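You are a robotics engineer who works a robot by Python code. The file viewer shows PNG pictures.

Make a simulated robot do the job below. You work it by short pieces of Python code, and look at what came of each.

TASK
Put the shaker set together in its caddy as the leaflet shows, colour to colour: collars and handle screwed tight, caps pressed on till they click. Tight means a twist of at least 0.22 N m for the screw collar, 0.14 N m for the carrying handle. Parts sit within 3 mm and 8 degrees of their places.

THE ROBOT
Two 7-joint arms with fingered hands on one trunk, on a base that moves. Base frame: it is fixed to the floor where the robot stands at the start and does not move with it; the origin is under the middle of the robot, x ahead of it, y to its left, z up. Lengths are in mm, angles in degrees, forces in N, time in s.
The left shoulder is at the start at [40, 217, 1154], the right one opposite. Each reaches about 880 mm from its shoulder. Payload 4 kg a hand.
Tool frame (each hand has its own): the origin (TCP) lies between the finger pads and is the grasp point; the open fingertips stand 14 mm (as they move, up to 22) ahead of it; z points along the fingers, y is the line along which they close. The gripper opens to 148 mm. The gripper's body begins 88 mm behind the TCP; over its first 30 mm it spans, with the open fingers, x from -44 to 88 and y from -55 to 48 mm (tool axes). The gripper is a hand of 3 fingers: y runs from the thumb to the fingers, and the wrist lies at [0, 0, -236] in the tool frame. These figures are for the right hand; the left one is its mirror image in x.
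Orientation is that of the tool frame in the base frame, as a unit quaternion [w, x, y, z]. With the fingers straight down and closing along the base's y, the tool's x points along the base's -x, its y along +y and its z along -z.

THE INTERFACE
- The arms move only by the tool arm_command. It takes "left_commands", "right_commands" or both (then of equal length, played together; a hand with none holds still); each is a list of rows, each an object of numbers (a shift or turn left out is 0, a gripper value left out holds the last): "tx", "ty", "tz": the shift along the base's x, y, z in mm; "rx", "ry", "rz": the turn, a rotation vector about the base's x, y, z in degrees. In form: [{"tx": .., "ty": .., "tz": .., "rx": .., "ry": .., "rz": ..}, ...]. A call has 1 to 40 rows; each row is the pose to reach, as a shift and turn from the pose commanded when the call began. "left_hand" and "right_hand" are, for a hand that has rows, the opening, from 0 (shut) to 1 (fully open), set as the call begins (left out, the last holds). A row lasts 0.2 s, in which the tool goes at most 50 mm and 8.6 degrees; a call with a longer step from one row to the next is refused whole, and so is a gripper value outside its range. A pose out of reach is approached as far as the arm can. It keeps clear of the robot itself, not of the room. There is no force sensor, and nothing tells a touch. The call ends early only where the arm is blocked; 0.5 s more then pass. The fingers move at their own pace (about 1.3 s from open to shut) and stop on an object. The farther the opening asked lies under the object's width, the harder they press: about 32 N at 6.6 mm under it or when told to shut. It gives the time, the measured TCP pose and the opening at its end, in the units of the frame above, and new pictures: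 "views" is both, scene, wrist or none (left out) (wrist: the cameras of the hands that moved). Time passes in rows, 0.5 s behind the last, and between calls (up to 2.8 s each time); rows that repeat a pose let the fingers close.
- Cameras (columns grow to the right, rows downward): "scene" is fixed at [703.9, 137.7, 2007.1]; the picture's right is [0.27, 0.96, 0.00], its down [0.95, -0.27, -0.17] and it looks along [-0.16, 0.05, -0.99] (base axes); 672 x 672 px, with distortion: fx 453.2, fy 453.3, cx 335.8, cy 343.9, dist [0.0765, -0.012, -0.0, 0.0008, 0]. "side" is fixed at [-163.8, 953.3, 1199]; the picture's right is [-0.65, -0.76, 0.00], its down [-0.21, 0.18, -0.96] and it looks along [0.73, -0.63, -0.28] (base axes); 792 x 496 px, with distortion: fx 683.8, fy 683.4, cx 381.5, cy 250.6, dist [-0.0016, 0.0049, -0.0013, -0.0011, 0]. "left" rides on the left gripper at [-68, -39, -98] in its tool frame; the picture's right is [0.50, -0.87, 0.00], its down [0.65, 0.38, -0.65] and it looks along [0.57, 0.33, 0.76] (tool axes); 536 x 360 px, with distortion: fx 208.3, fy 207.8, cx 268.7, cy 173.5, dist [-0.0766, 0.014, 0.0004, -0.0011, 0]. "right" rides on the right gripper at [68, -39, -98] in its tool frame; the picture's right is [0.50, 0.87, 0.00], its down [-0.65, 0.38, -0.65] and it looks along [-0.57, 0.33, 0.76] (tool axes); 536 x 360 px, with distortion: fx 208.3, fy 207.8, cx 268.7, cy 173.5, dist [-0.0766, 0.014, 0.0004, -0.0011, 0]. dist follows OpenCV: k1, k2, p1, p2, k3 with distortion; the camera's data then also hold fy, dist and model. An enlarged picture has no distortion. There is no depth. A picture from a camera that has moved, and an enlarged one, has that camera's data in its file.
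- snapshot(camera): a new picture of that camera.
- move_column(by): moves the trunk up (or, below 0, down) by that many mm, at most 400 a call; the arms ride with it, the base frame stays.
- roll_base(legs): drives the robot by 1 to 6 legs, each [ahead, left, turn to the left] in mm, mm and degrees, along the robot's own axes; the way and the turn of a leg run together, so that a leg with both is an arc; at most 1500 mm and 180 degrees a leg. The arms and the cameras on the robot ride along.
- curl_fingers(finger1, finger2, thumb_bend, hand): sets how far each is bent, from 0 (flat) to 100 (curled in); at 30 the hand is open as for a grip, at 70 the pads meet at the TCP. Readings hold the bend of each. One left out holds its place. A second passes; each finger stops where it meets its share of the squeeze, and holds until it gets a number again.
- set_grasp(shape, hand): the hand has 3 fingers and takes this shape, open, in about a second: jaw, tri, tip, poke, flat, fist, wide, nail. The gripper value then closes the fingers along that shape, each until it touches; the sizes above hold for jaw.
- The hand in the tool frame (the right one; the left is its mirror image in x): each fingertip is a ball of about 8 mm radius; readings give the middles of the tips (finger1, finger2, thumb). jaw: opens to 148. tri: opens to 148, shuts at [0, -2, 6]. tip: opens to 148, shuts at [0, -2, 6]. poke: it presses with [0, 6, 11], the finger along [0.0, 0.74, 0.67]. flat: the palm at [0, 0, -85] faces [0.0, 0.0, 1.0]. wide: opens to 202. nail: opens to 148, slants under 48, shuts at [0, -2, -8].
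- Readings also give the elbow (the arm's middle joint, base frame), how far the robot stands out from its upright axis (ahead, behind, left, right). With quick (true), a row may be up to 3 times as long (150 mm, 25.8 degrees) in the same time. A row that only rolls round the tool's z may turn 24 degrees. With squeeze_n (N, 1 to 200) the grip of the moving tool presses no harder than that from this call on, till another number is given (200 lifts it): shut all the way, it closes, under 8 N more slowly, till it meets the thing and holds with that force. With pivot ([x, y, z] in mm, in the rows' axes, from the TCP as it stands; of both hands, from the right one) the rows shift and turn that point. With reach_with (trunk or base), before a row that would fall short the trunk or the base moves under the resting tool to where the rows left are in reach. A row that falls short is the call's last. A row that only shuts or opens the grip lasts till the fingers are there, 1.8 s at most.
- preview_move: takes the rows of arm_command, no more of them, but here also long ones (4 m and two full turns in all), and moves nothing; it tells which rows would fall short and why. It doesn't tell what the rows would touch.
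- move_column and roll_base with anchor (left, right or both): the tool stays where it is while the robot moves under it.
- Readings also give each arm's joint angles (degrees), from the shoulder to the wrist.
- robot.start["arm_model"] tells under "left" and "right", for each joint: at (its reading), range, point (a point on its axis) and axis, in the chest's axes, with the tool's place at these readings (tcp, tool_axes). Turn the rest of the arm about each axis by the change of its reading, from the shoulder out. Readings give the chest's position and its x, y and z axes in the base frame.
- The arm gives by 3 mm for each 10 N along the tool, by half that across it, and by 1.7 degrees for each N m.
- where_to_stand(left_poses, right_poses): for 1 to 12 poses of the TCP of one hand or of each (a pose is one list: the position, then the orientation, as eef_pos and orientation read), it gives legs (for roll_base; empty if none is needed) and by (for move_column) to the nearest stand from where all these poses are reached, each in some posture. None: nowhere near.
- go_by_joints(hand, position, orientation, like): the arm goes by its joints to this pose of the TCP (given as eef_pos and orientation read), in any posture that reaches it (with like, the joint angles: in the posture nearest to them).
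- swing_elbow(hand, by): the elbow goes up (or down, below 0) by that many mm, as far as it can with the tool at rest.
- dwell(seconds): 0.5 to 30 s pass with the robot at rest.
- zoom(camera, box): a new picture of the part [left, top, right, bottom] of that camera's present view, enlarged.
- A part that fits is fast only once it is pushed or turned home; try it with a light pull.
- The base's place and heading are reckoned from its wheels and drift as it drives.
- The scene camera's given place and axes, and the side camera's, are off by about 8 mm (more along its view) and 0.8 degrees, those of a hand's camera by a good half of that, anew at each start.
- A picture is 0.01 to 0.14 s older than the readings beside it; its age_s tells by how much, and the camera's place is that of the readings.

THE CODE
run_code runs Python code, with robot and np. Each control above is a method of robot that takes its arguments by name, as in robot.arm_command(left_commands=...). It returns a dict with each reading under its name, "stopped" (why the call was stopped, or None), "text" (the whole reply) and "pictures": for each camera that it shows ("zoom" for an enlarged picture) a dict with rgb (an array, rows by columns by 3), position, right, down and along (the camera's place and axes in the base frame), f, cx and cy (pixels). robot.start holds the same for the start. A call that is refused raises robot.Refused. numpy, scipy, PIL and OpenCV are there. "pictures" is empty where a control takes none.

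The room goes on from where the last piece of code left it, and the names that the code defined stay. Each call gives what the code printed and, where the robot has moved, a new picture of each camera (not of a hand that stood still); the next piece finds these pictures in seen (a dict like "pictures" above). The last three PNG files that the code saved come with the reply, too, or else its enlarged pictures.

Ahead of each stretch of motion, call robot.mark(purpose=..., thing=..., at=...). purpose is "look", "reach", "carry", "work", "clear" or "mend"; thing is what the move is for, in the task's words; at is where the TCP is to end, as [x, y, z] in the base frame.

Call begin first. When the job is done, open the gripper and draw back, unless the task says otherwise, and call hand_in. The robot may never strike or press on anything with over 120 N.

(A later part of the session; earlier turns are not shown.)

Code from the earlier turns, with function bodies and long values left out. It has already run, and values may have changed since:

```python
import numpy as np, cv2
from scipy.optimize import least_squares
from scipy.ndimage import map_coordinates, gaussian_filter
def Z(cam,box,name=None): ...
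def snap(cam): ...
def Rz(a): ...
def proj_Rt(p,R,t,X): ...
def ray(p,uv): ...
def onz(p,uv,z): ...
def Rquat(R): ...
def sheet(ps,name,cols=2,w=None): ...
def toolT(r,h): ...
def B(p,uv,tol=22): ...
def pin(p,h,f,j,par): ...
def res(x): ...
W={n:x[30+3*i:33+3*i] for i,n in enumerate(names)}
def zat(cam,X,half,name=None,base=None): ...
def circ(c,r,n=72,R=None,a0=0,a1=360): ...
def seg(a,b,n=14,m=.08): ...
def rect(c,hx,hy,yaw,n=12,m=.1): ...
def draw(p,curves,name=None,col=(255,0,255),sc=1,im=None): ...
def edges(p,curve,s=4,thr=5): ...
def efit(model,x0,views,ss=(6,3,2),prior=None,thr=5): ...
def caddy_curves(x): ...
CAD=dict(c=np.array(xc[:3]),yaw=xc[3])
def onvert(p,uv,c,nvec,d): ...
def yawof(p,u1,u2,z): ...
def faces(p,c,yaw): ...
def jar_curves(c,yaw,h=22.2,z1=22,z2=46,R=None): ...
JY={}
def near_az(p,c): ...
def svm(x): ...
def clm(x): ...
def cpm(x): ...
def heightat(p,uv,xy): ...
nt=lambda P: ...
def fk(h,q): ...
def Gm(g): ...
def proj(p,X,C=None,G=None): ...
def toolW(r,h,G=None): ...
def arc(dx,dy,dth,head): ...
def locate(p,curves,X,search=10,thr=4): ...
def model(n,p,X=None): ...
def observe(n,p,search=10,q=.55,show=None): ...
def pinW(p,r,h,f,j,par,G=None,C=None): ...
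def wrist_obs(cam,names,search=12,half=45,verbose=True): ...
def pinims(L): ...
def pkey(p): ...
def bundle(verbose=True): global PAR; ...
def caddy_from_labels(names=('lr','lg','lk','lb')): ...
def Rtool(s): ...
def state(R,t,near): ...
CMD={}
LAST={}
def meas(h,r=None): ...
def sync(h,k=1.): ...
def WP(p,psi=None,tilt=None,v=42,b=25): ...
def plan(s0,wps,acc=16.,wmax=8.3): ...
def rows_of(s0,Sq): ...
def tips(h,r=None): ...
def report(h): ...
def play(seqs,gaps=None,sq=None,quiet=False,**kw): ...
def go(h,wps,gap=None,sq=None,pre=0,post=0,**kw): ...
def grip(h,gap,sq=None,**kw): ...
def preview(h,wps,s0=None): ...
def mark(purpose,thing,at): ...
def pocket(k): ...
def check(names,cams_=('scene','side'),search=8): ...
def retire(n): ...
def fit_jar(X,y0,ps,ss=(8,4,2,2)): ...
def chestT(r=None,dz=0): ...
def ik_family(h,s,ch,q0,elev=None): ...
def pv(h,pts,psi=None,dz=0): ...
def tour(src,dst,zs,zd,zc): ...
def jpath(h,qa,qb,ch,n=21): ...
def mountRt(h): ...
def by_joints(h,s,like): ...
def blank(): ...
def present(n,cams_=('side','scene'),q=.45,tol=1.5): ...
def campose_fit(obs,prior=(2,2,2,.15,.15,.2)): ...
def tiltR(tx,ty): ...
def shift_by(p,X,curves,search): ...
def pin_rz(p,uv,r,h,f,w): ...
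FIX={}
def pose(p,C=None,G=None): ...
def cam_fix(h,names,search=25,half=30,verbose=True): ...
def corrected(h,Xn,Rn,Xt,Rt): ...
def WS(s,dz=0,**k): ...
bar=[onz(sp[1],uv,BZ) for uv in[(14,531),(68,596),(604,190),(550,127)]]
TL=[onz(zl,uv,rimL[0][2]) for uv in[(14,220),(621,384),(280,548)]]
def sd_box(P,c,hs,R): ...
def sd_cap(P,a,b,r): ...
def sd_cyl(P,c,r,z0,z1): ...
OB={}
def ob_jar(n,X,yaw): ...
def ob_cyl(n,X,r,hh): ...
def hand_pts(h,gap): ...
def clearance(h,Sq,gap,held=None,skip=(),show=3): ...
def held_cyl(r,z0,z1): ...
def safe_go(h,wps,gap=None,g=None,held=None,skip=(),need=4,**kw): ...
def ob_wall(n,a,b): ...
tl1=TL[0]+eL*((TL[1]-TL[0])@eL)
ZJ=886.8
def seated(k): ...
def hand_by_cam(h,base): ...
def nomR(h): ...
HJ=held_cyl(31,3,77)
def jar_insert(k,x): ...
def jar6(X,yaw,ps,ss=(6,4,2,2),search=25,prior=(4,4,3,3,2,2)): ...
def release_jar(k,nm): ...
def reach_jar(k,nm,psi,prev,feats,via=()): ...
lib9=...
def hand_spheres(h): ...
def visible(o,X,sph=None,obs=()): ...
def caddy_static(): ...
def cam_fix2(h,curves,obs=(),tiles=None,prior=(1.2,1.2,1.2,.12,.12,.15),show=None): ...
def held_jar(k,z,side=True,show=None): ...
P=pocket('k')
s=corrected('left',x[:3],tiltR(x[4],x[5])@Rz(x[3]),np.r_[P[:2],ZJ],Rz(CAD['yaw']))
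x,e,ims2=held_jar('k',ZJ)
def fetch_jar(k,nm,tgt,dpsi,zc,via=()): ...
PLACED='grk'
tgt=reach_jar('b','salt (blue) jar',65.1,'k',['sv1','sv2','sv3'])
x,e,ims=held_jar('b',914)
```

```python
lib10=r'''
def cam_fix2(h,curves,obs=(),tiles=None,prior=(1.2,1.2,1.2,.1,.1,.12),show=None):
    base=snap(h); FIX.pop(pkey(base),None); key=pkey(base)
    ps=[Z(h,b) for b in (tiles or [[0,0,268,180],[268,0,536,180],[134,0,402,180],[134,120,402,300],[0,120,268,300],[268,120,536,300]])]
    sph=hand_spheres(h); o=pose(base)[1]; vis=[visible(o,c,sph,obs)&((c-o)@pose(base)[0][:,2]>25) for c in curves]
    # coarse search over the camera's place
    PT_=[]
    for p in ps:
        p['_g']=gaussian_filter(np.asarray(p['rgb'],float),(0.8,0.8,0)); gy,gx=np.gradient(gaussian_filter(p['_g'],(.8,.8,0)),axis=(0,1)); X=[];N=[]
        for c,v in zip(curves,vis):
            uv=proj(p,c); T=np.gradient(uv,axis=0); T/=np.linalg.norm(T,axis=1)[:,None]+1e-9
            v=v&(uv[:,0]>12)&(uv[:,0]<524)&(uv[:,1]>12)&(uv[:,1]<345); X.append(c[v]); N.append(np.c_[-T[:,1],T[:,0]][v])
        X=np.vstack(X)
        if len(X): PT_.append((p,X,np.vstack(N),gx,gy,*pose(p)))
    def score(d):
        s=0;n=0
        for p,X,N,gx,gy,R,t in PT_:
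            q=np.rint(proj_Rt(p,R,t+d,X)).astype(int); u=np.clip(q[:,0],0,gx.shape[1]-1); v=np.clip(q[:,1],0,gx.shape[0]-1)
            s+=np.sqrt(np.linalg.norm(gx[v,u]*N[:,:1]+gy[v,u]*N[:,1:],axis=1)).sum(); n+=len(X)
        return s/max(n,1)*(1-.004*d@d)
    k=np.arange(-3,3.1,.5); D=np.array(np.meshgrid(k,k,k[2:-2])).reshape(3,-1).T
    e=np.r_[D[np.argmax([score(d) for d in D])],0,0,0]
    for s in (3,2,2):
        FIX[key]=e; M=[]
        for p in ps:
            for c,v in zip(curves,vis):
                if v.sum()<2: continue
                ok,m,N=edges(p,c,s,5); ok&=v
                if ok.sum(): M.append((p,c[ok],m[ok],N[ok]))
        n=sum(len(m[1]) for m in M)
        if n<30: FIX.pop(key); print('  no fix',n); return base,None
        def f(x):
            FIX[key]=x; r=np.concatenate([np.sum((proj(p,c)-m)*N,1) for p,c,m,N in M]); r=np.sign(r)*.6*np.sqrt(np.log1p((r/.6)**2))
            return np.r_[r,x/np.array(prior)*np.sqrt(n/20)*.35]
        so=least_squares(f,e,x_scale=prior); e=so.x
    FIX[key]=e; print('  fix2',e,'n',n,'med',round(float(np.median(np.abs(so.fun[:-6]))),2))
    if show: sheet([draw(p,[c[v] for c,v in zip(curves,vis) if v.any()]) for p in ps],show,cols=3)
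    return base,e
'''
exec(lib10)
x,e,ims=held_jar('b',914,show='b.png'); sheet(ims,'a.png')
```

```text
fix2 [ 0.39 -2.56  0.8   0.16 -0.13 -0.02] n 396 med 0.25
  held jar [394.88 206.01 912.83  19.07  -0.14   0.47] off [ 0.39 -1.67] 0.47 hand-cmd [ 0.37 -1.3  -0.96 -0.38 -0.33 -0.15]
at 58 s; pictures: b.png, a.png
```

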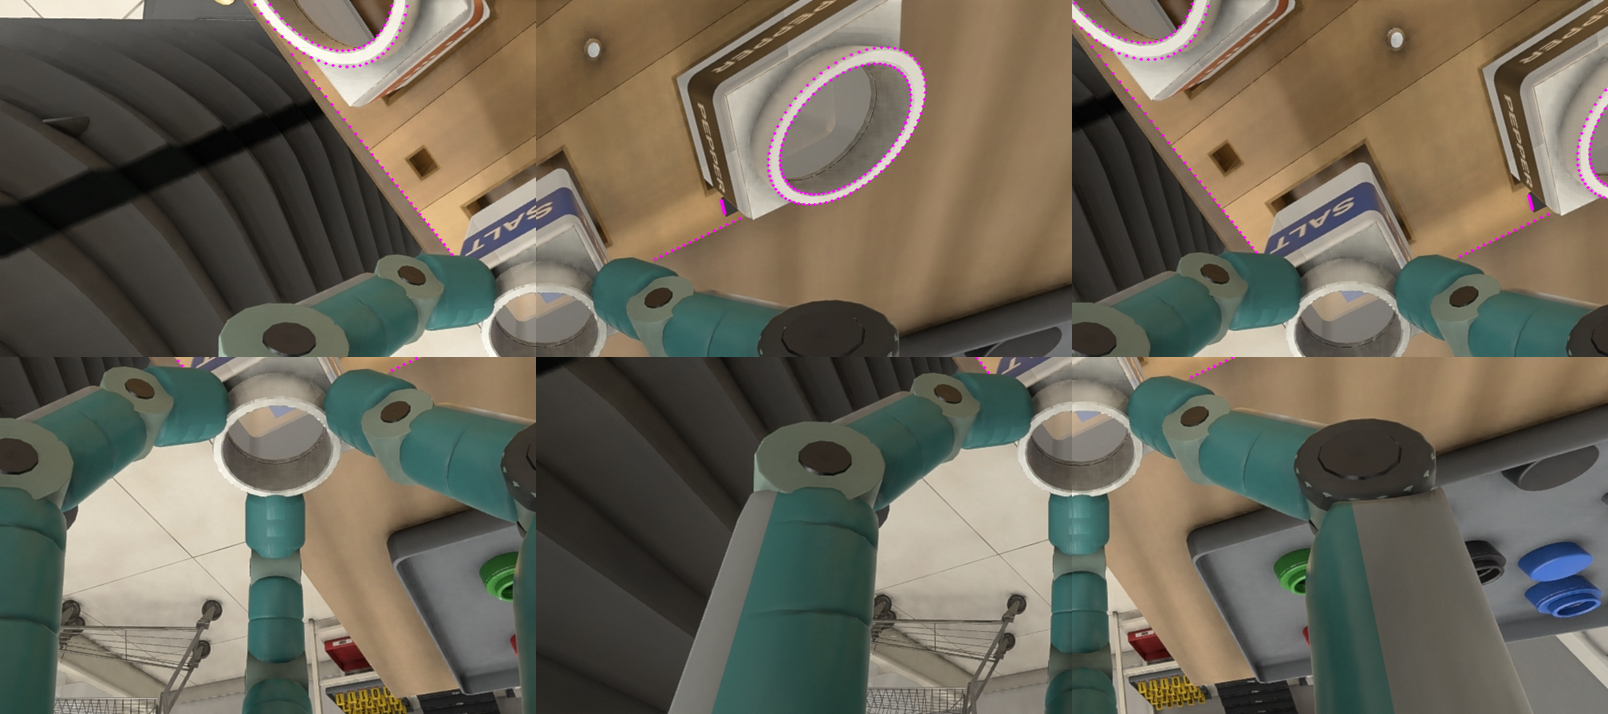

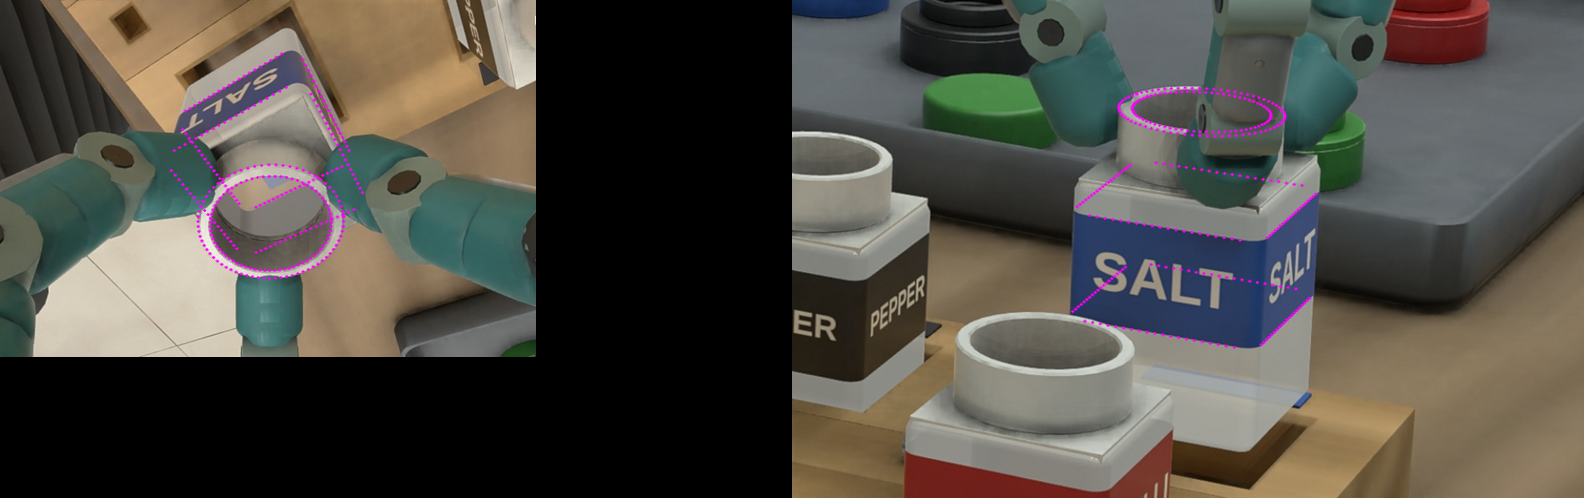

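```python
P=pocket('b'); s=corrected('left',x[:3],tiltR(x[4],x[5])@Rz(x[3]),np.r_[P[:2],ZJ],Rz(CAD['yaw'])); print(s)
go('left',[WS(s,21,v=6,b=2),WS(s,13,v=6,b=3),WS(s,-.5,v=9)])
x,e,ims2=held_jar('b',ZJ); sheet(ims2,'a.png')
# rims and bar
t1=zat('scene',W['sv1'],60); t2=zat('scene',[610,540,824],60); t3=zat('scene',W['sv3'],60)
def rimline(a,b): return seg(a,b,40,0)
ln=lambda x:[rimline([400,x[0],824.5],[640,x[1],824.5])]
sheet([draw(t,[rimline(TL[0],tl1),rimline(tl1,TL[1])]+[seg(bar[i],bar[(i+1)%4],20,0) for i in range(4)]) for t in(t1,t2,t3)],'b.png')
```

```text
[393.98 208.65 889.66 109.67   0.14  -0.47]
left t=59.2 at [394.82 209.3  889.9  109.61   0.18  -0.54] err [ 0.84  0.65  0.74 -0.06  0.03 -0.08] gap 36.2 tip r [24.34 23.67 24.01] z [5.5 5.5 4.6] q [74.5, 28.4, -77.2, 125.8, -144.8, 128.3, 80.5] 
  fix2 [-0.04 -1.49  1.78  0.17 -0.09 -0.06] n 316 med 0.25
  held jar [394.12 208.56 887.65  19.28  -0.04  -0.15] off [-0.37  0.88] 0.49 hand-cmd [ 0.05 -0.44  0.46 -0.26  0.03 -0.15]
at 59 s; pictures: scene, left, side, a.png, b.png
```

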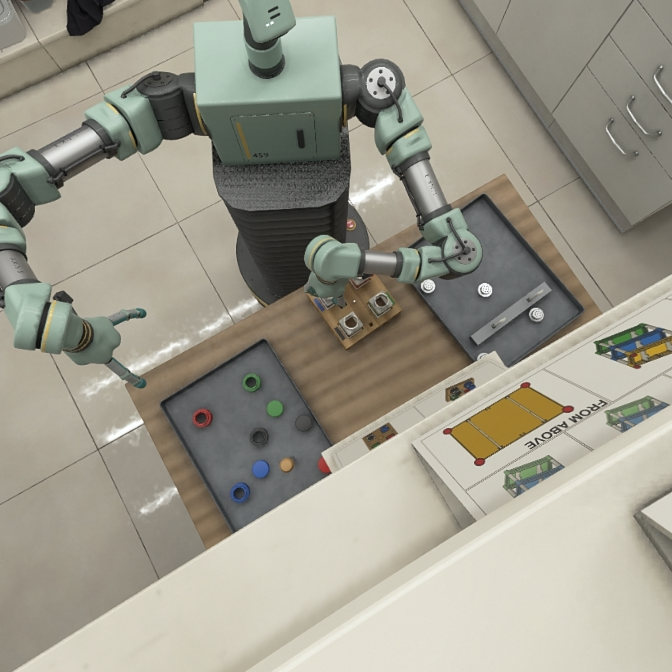

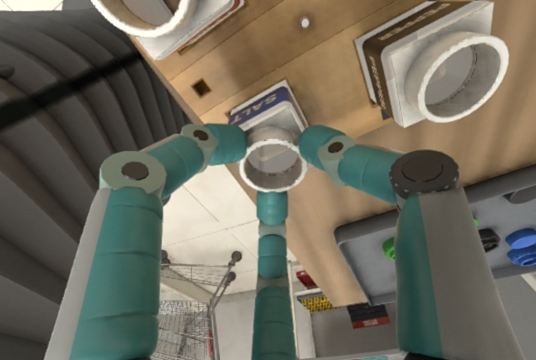

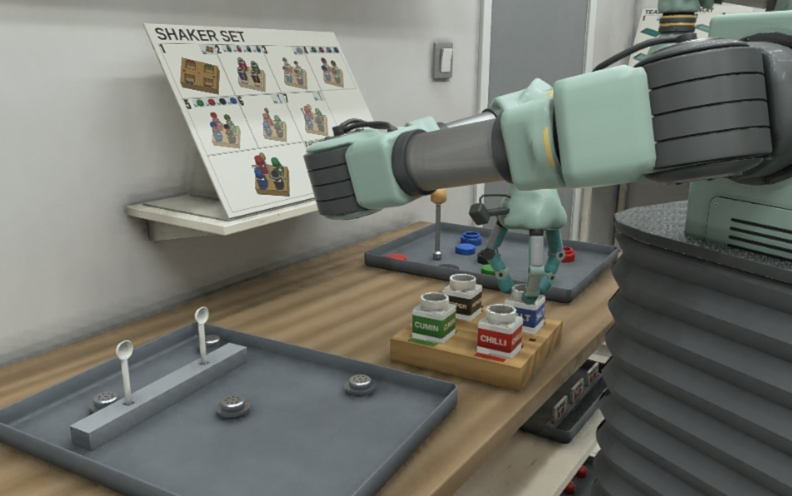

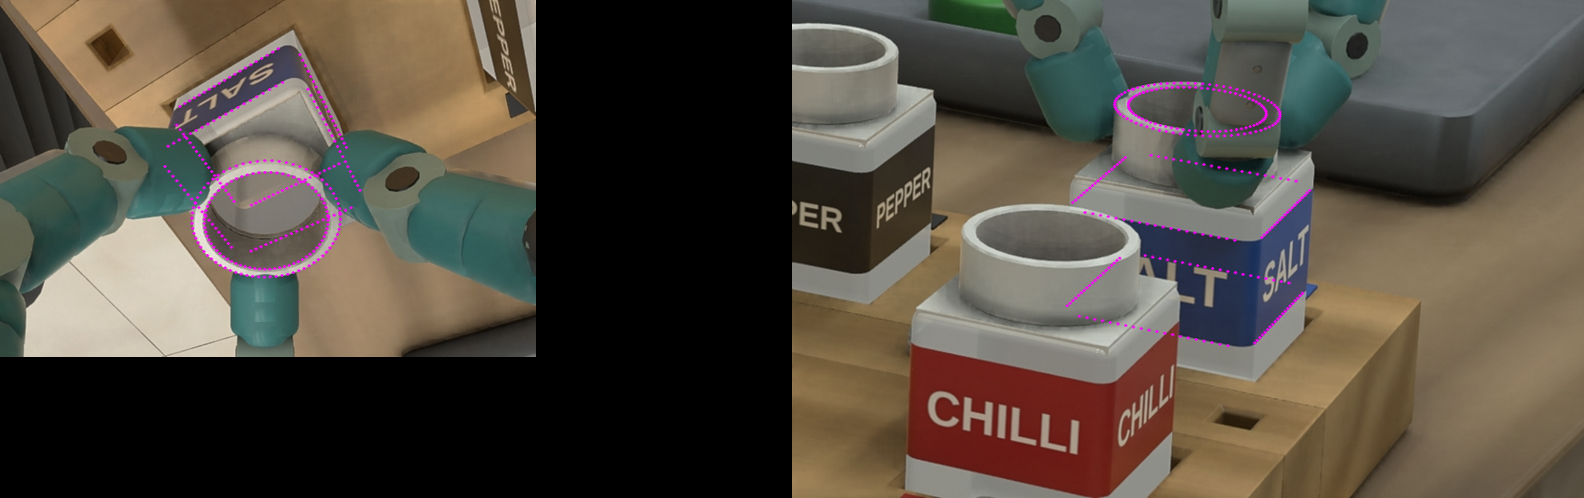

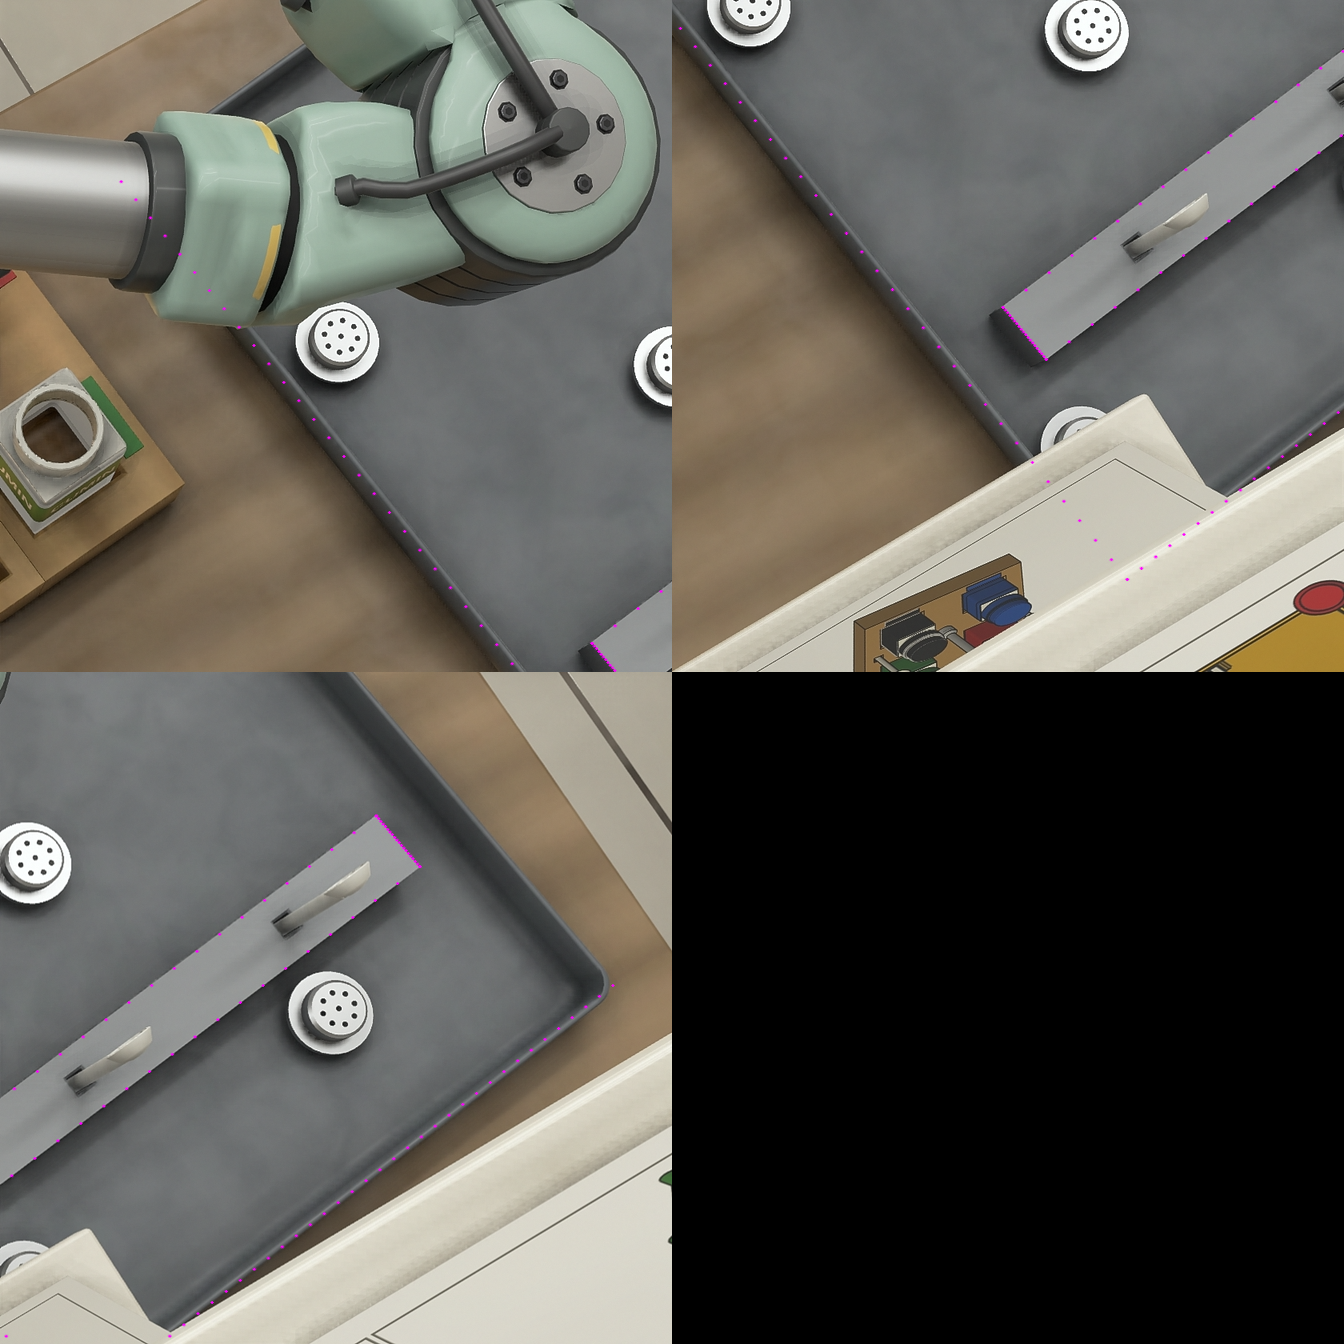

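```python
tl1=tl1+[0.5,-1.5,0]; ob_wall('rimL0',TL[0],tl1)
for n in ['sv1','sv2','sv3','sv4']: W[n][2]=820.6
def sieve_curves(X,p,R=None):
    az=near_az(p,X); o=[circ([0,0,-8.4],19,a0=az-125,a1=az+125),circ([0,0,0],12.1)]
    return [np.array(X)+(q if R is None else q@R.T) for q in o]
def find_sieve(X,h='left',search=30):
    p=zat(h,X-[0,0,4],30); L=locate(p,sieve_curves(X,p),X,search); return p,L
def reach_sieve(n,psi,feats,skip=(),via=(),zc=925):
    X=W[n]; mark('reach','sieve',X+[0,0,5.4])
    safe_go('left',[WP([*CMD['left'][:2],zc],v=30,b=25),*via,WP([X[0],X[1],zc-15],psi=psi,tilt=(0,0),b=35),WP([X[0],X[1],858],v=28,b=4),WP([X[0],X[1],846],v=8)],gap=46,g=60,skip=skip)
def aim_sieve(n,feats):
    X=W[n]; base=snap('left'); FIX.pop(pkey(base),None); p,L=find_sieve(X); draw(p,sieve_curves(onz(p,L[0],X[2]),p),'a.png')
    print('  seen off',onz(p,L[0],X[2])-X,L[1]); assert L[1]>.5
    base,e=cam_fix('left',feats+[n],verbose=False); hb=hand_by_cam('left',base); off=hb-CMD['left']; print('  hand-cmd',off)
    Xn=onz(p,L[0],X[2]); assert np.linalg.norm(Xn-X)<2.5
    return Xn-off[:3]*.8
release_jar('b','salt (blue) jar'); PLACED='grkb'
X=W['sv1']; mark('reach','sieve',X+[0,0,5.4])
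wp=[WP([*CMD['left'][:2],925],v=30,b=25),WP([X[0]-5,X[1]-20,915],psi=81,tilt=(0,0),b=35),WP([X[0],X[1],858],v=28,b=4),WP([X[0],X[1],846],v=8)]
clearance('left',np.vstack([CMD['left'],plan(CMD['left'],wp)]),52,skip=['jb'])
go('left',wp,gap=48)
x,ims=seated('b'); W['jb']=x[:3]; sheet(ims,'b.png')
tgt=aim_sieve('sv1',['lg','lr','jg','jr','sv2']); print(tgt)
```

```text
left t=60.5 at [394.72 209.   889.4  109.61   0.18  -0.54] err [ 0.74  0.35  0.24 -0.06  0.03 -0.08] gap 60.7 tip r [37.88 38.33 38.3 ] z [5.9 6.6 5.7] q [74.5, 28.3, -77.3, 125.7, -144.9, 128.3, 80.6] 
  clear [(13.6, 'rimL0', 'f1.0', np.float64(13.0)), (17.4, 'jg', 'f2.0', np.float64(6.0)), (19.9, 'jr', 'f0.0', np.float64(4.2))]
left t=64.4 at [432.7  476.85 847.    81.15   0.01   0.16] err [ 0.65 -0.29  1.    0.15  0.01  0.16] gap 48.0 tip r [32.42 32.16 31.8 ] z [6.5 5.6 6.1] q [69.6, 74.1, -81.2, 125.9, -132.5, 101.8, 23.3] 
jar b [394.45 208.23 886.81  19.58   0.05  -0.03] off [-0.04  0.54  0.01] 0.49
  seen off [-0.82  0.68  0.  ] 0.5625
  fix ['lg'] [ 0.38  0.4  -0.9   0.02 -0.01  0.01] 0.1
  hand-cmd [ 0.62  1.97 -0.35 -0.03  0.02  0.2 ]
[431.51 477.14 820.88]
at 64 s; pictures: scene, left, side, b.png, a.png
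```

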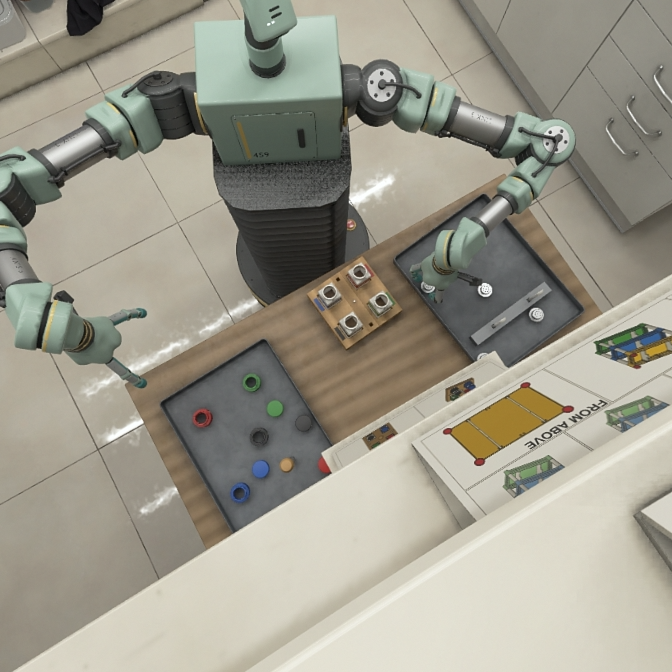

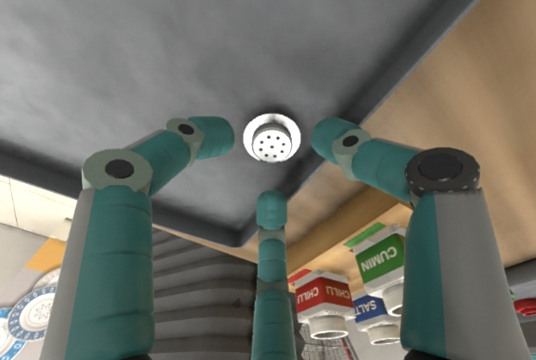

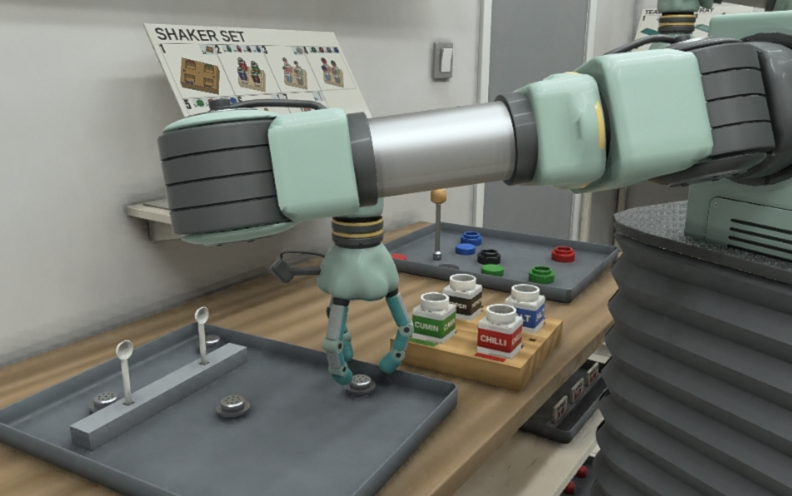

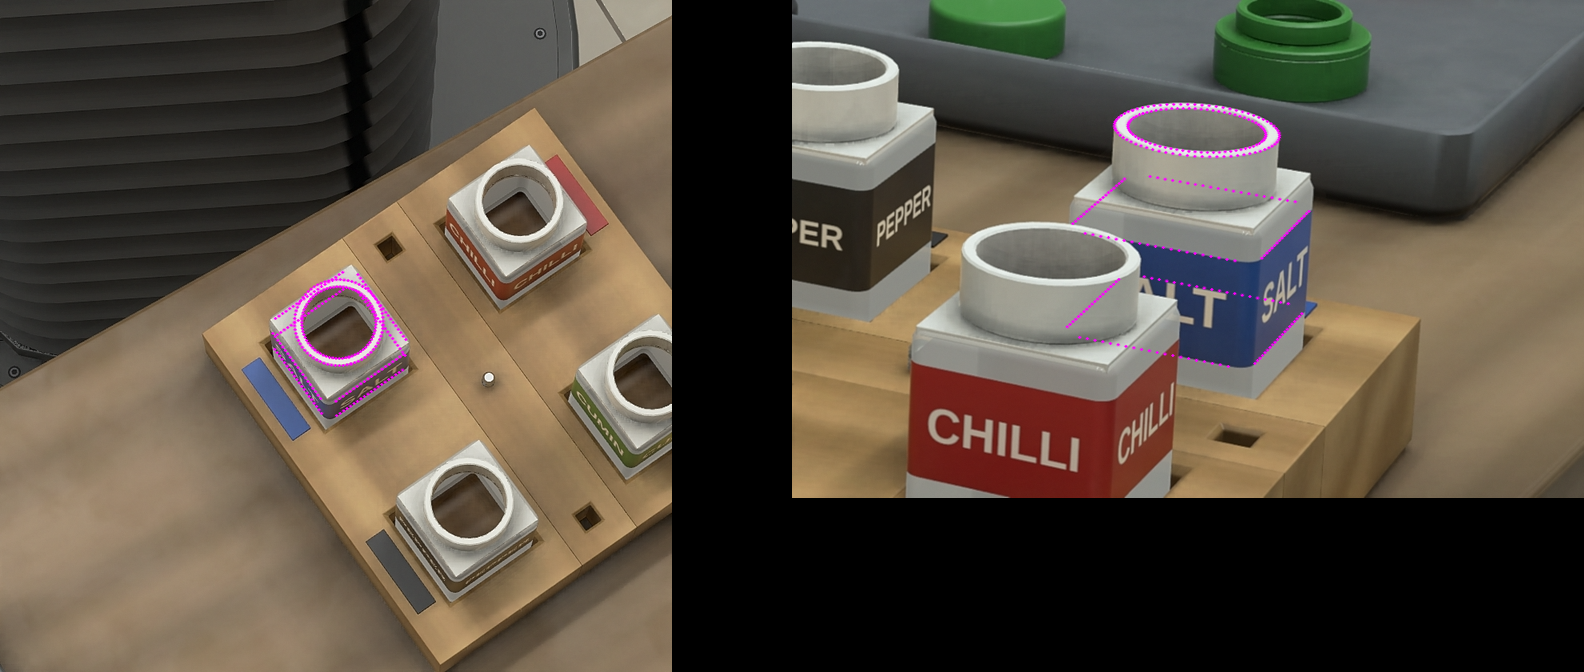

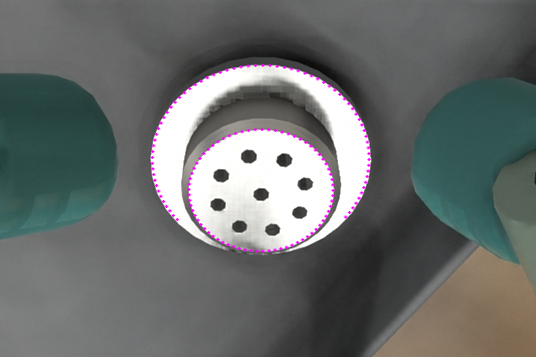

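```python
go('left',[WP([tgt[0],tgt[1],826.0],v=10)])
a0=zat('side',W['sv1'],22)
grip('left',0,sq=8)
a1=zat('side',W['sv1'],22); b1=zat('left',W['sv1'],25)
sheet([a0,a1,b1],'a.png')
```

```text
left t=65.5 at [430.9  476.55 825.4   81.15   0.01   0.16] err [-0.61 -0.6  -0.6   0.15  0.01  0.16] gap 48.0 tip r [32.42 32.16 31.8 ] z [6.5 5.6 6.1] q [66.8, 73.5, -81.9, 125.3, -133.9, 98.7, 25.0] 
left t=66.9 at [431.   476.95 826.1   81.15   0.01   0.16] err [-0.51 -0.2   0.1   0.15  0.01  0.16] gap 23.7 tip r [18.56 19.54 21.2 ] z [5.7 6.  6.6] q [66.9, 73.6, -81.9, 125.3, -133.8, 98.9, 25.0]
at 67 s; pictures: scene, left, side, a.png
```

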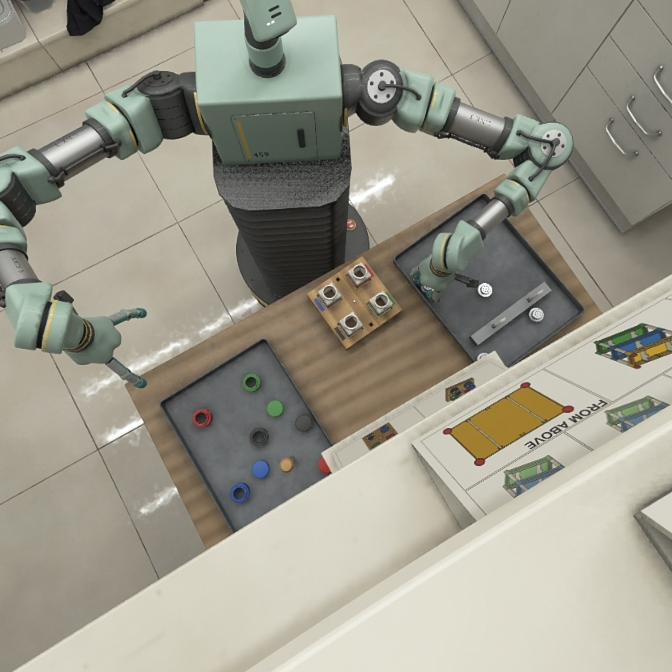

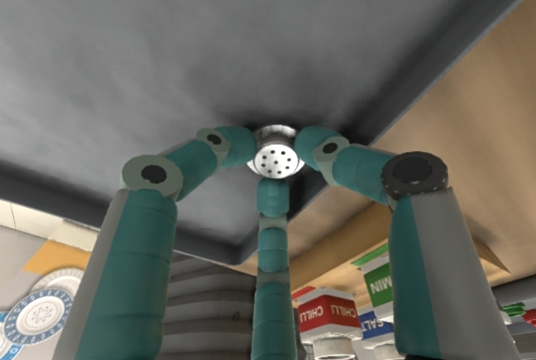

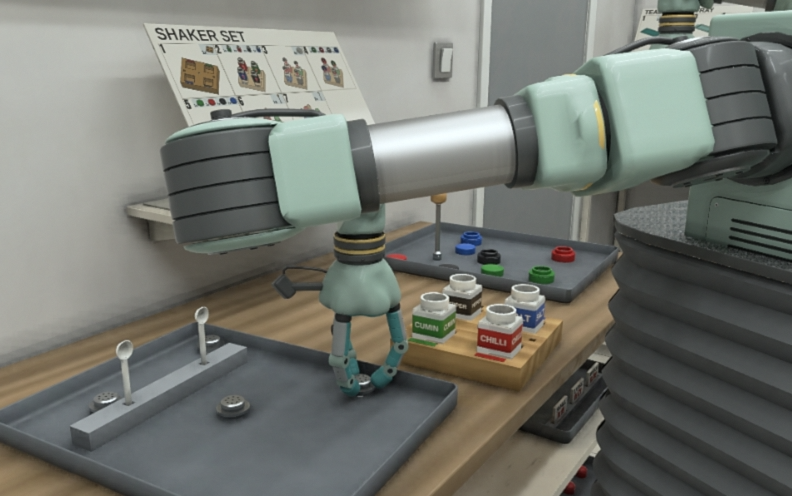

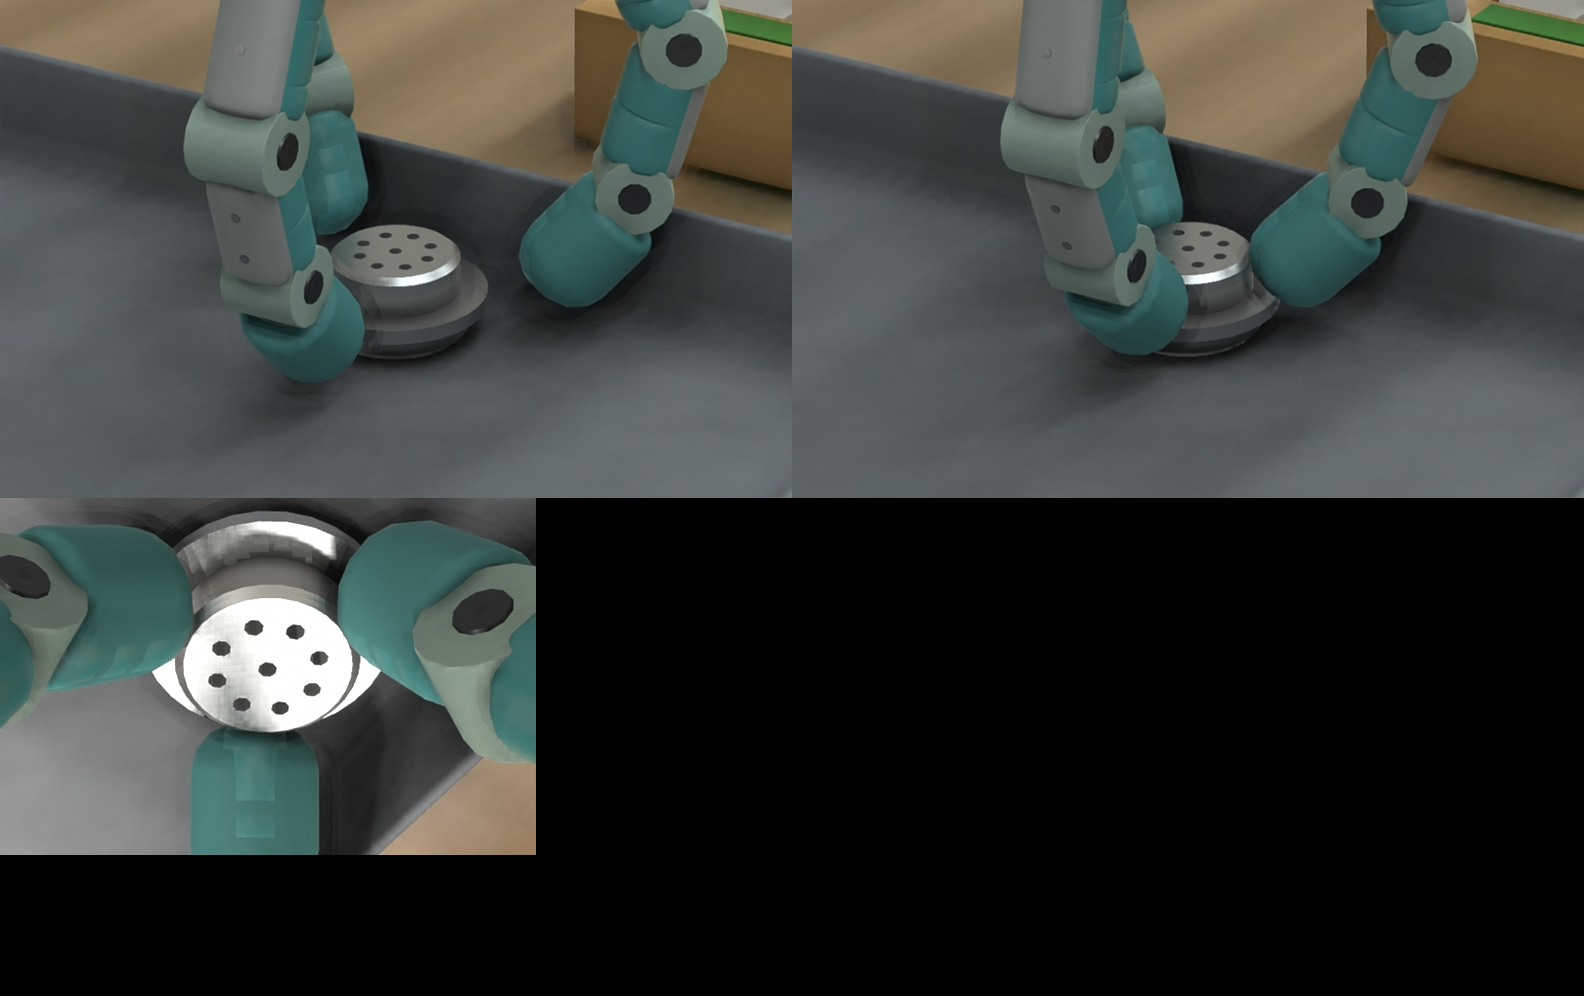

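```python
def fit_round(curvefn,X,ps,search=20,ss=(4,3,2),prior=(3,3,3,2,2)):
    X=np.array(X,float); A=np.eye(3)*.02; b_=A@X
    for p in ps:
        L=locate(p,curvefn(X,p),X,search)
        if L is not None: o,d=ray(p,L[0]); M=np.eye(3)-np.outer(d,d); A=A+M; b_=b_+M@o
    X=np.linalg.solve(A,b_); ns=np.cumsum([0]+[len(curvefn(X,p)) for p in ps])
    m=lambda x:sum([curvefn(x[:3],p,tiltR(x[3],x[4])) for p in ps],[])
    x,e,k=efit(m,[*X,0,0],[(p,range(ns[i],ns[i+1])) for i,p in enumerate(ps)],ss=ss,prior=prior)
    return x,e,[draw(p,curvefn(x[:3],p,tiltR(x[3],x[4]))) for p in ps]
def sieve_held_curves(X,p,R=None):
    az=near_az(p,X)
    o=[circ([0,0,0],12.1)]+([circ([0,0,-8.4],19,20,a0=az-30,a1=az+30),circ([0,0,-11.4],19,20,a0=az-30,a1=az+30),circ([0,0,-1.3],13.4,20,a0=az-35,a1=az+35)] if p['cam'] in('left','right') else [circ([0,0,-11.4],19,40,a0=az-70,a1=az+70),circ([0,0,-8.4],19,40,a0=az-70,a1=az+70)])
    return [np.array(X)+(q if R is None else q@R.T) for q in o]
TOP={k:None for k in 'grkb'}   # what sits on each jar
def caddy_scene(skip=None):
    cur=caddy_static(); obs=[]
    for q in 'grkb':
        J=W['j'+q]; obs.append(OB['j'+q])
        if TOP[q] is None: cur+=[circ(J,19),circ(J,15.85)]
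        else:
            if TOP[q]=='sieve': cur+=[circ(J+[0,0,11.4],12.1),circ(J+[0,0,3],19)]
            elif TOP[q]=='collar': pass
            obs.append(OB['top'+q])
    return cur,obs
def held_sieve(k,z,side=True,show=None):
    Xs=np.r_[W['j'+k][:2],z]; cur,obs=caddy_scene(); obs.append(lambda P:np.minimum(sd_cyl(P,Xs,21,z-12,z-7),sd_cyl(P,Xs,16,z-17,z+1)))
    base,e=cam_fix2('left',cur,obs,show=show)
    ps=[zat('left',Xs-[0,0,8],32,base=base)]+([zat('side',Xs-[0,0,10],25)] if side else [])
    x,e,ims=fit_round(sieve_held_curves,Xs,ps); print('  held sieve',x,'off',x[:2]-Xs[:2],round(e,2),'hand-cmd',hand_by_cam('left',base)-CMD['left']); return x,e,ims
def inhand(h,curvefn,X,half=28):
    b1=zat(h,X-[0,0,5],half); x,e,ims=fit_round(curvefn,X,[b1],search=30); hb=hand_by_cam(h,b1); inh=Rtool(hb).T@(x[:3]-hb[:3]); print('  in hand',inh,x[3:]-hb[4:],round(e,2)); return inh,ims
HS=held_cyl(19,5,22)
inh,ims=inhand('left',sieve_held_curves,W['sv1']); retire('sv1')
J=W['jg']; psi=81; T=np.r_[J[:2],909]-Rtool([0,0,0,psi,0,0])@(inh*[.7,.7,0]+[0,0,5.4])
mark('carry','sieve',T-[0,0,11])
safe_go('left',[WP([*CMD['left'][:2],935],b=45),WP([T[0],T[1],937],psi=psi,b=15,v=35),WP(T+[0,0,8],v=14,b=3),WP(T,v=5)],g=24,held=HS,skip=['rimL0'])
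x,e,ims2=held_sieve('g',909,show='b.png'); sheet(ims+ims2,'a.png')
```

```text
in hand [ 0.05 -2.28  6.23] [-0.06 -0.36] 0.23
  clear [(5.6, 'jg', 'held', np.float64(11.0)), (48.0, 'jr', 'f1.1', np.float64(11.0)), (59.7, 'jk', 'held', np.float64(11.0))]
left t=70.0 at [450.58 328.97 915.3   81.15   0.01   0.16] err [-0.15 -1.68  0.9   0.15  0.01  0.16] gap 22.8 tip r [19.46 20.94 19.8 ] z [7.3 5.3 5.9] q [79.7, 49.7, -77.2, 124.1, -134.3, 120.8, 35.1] 
  fix2 [-0.16 -0.94 -0.39 -0.02  0.01  0.08] n 908 med 0.24
  held sieve [452.24 329.22 908.48  -0.54  -2.14] off [-0.06 -1.15] 0.29 hand-cmd [-0.3  -1.53 -0.54 -0.05 -0.09  0.17]
at 70 s; pictures: scene, left, side, b.png, a.png
```

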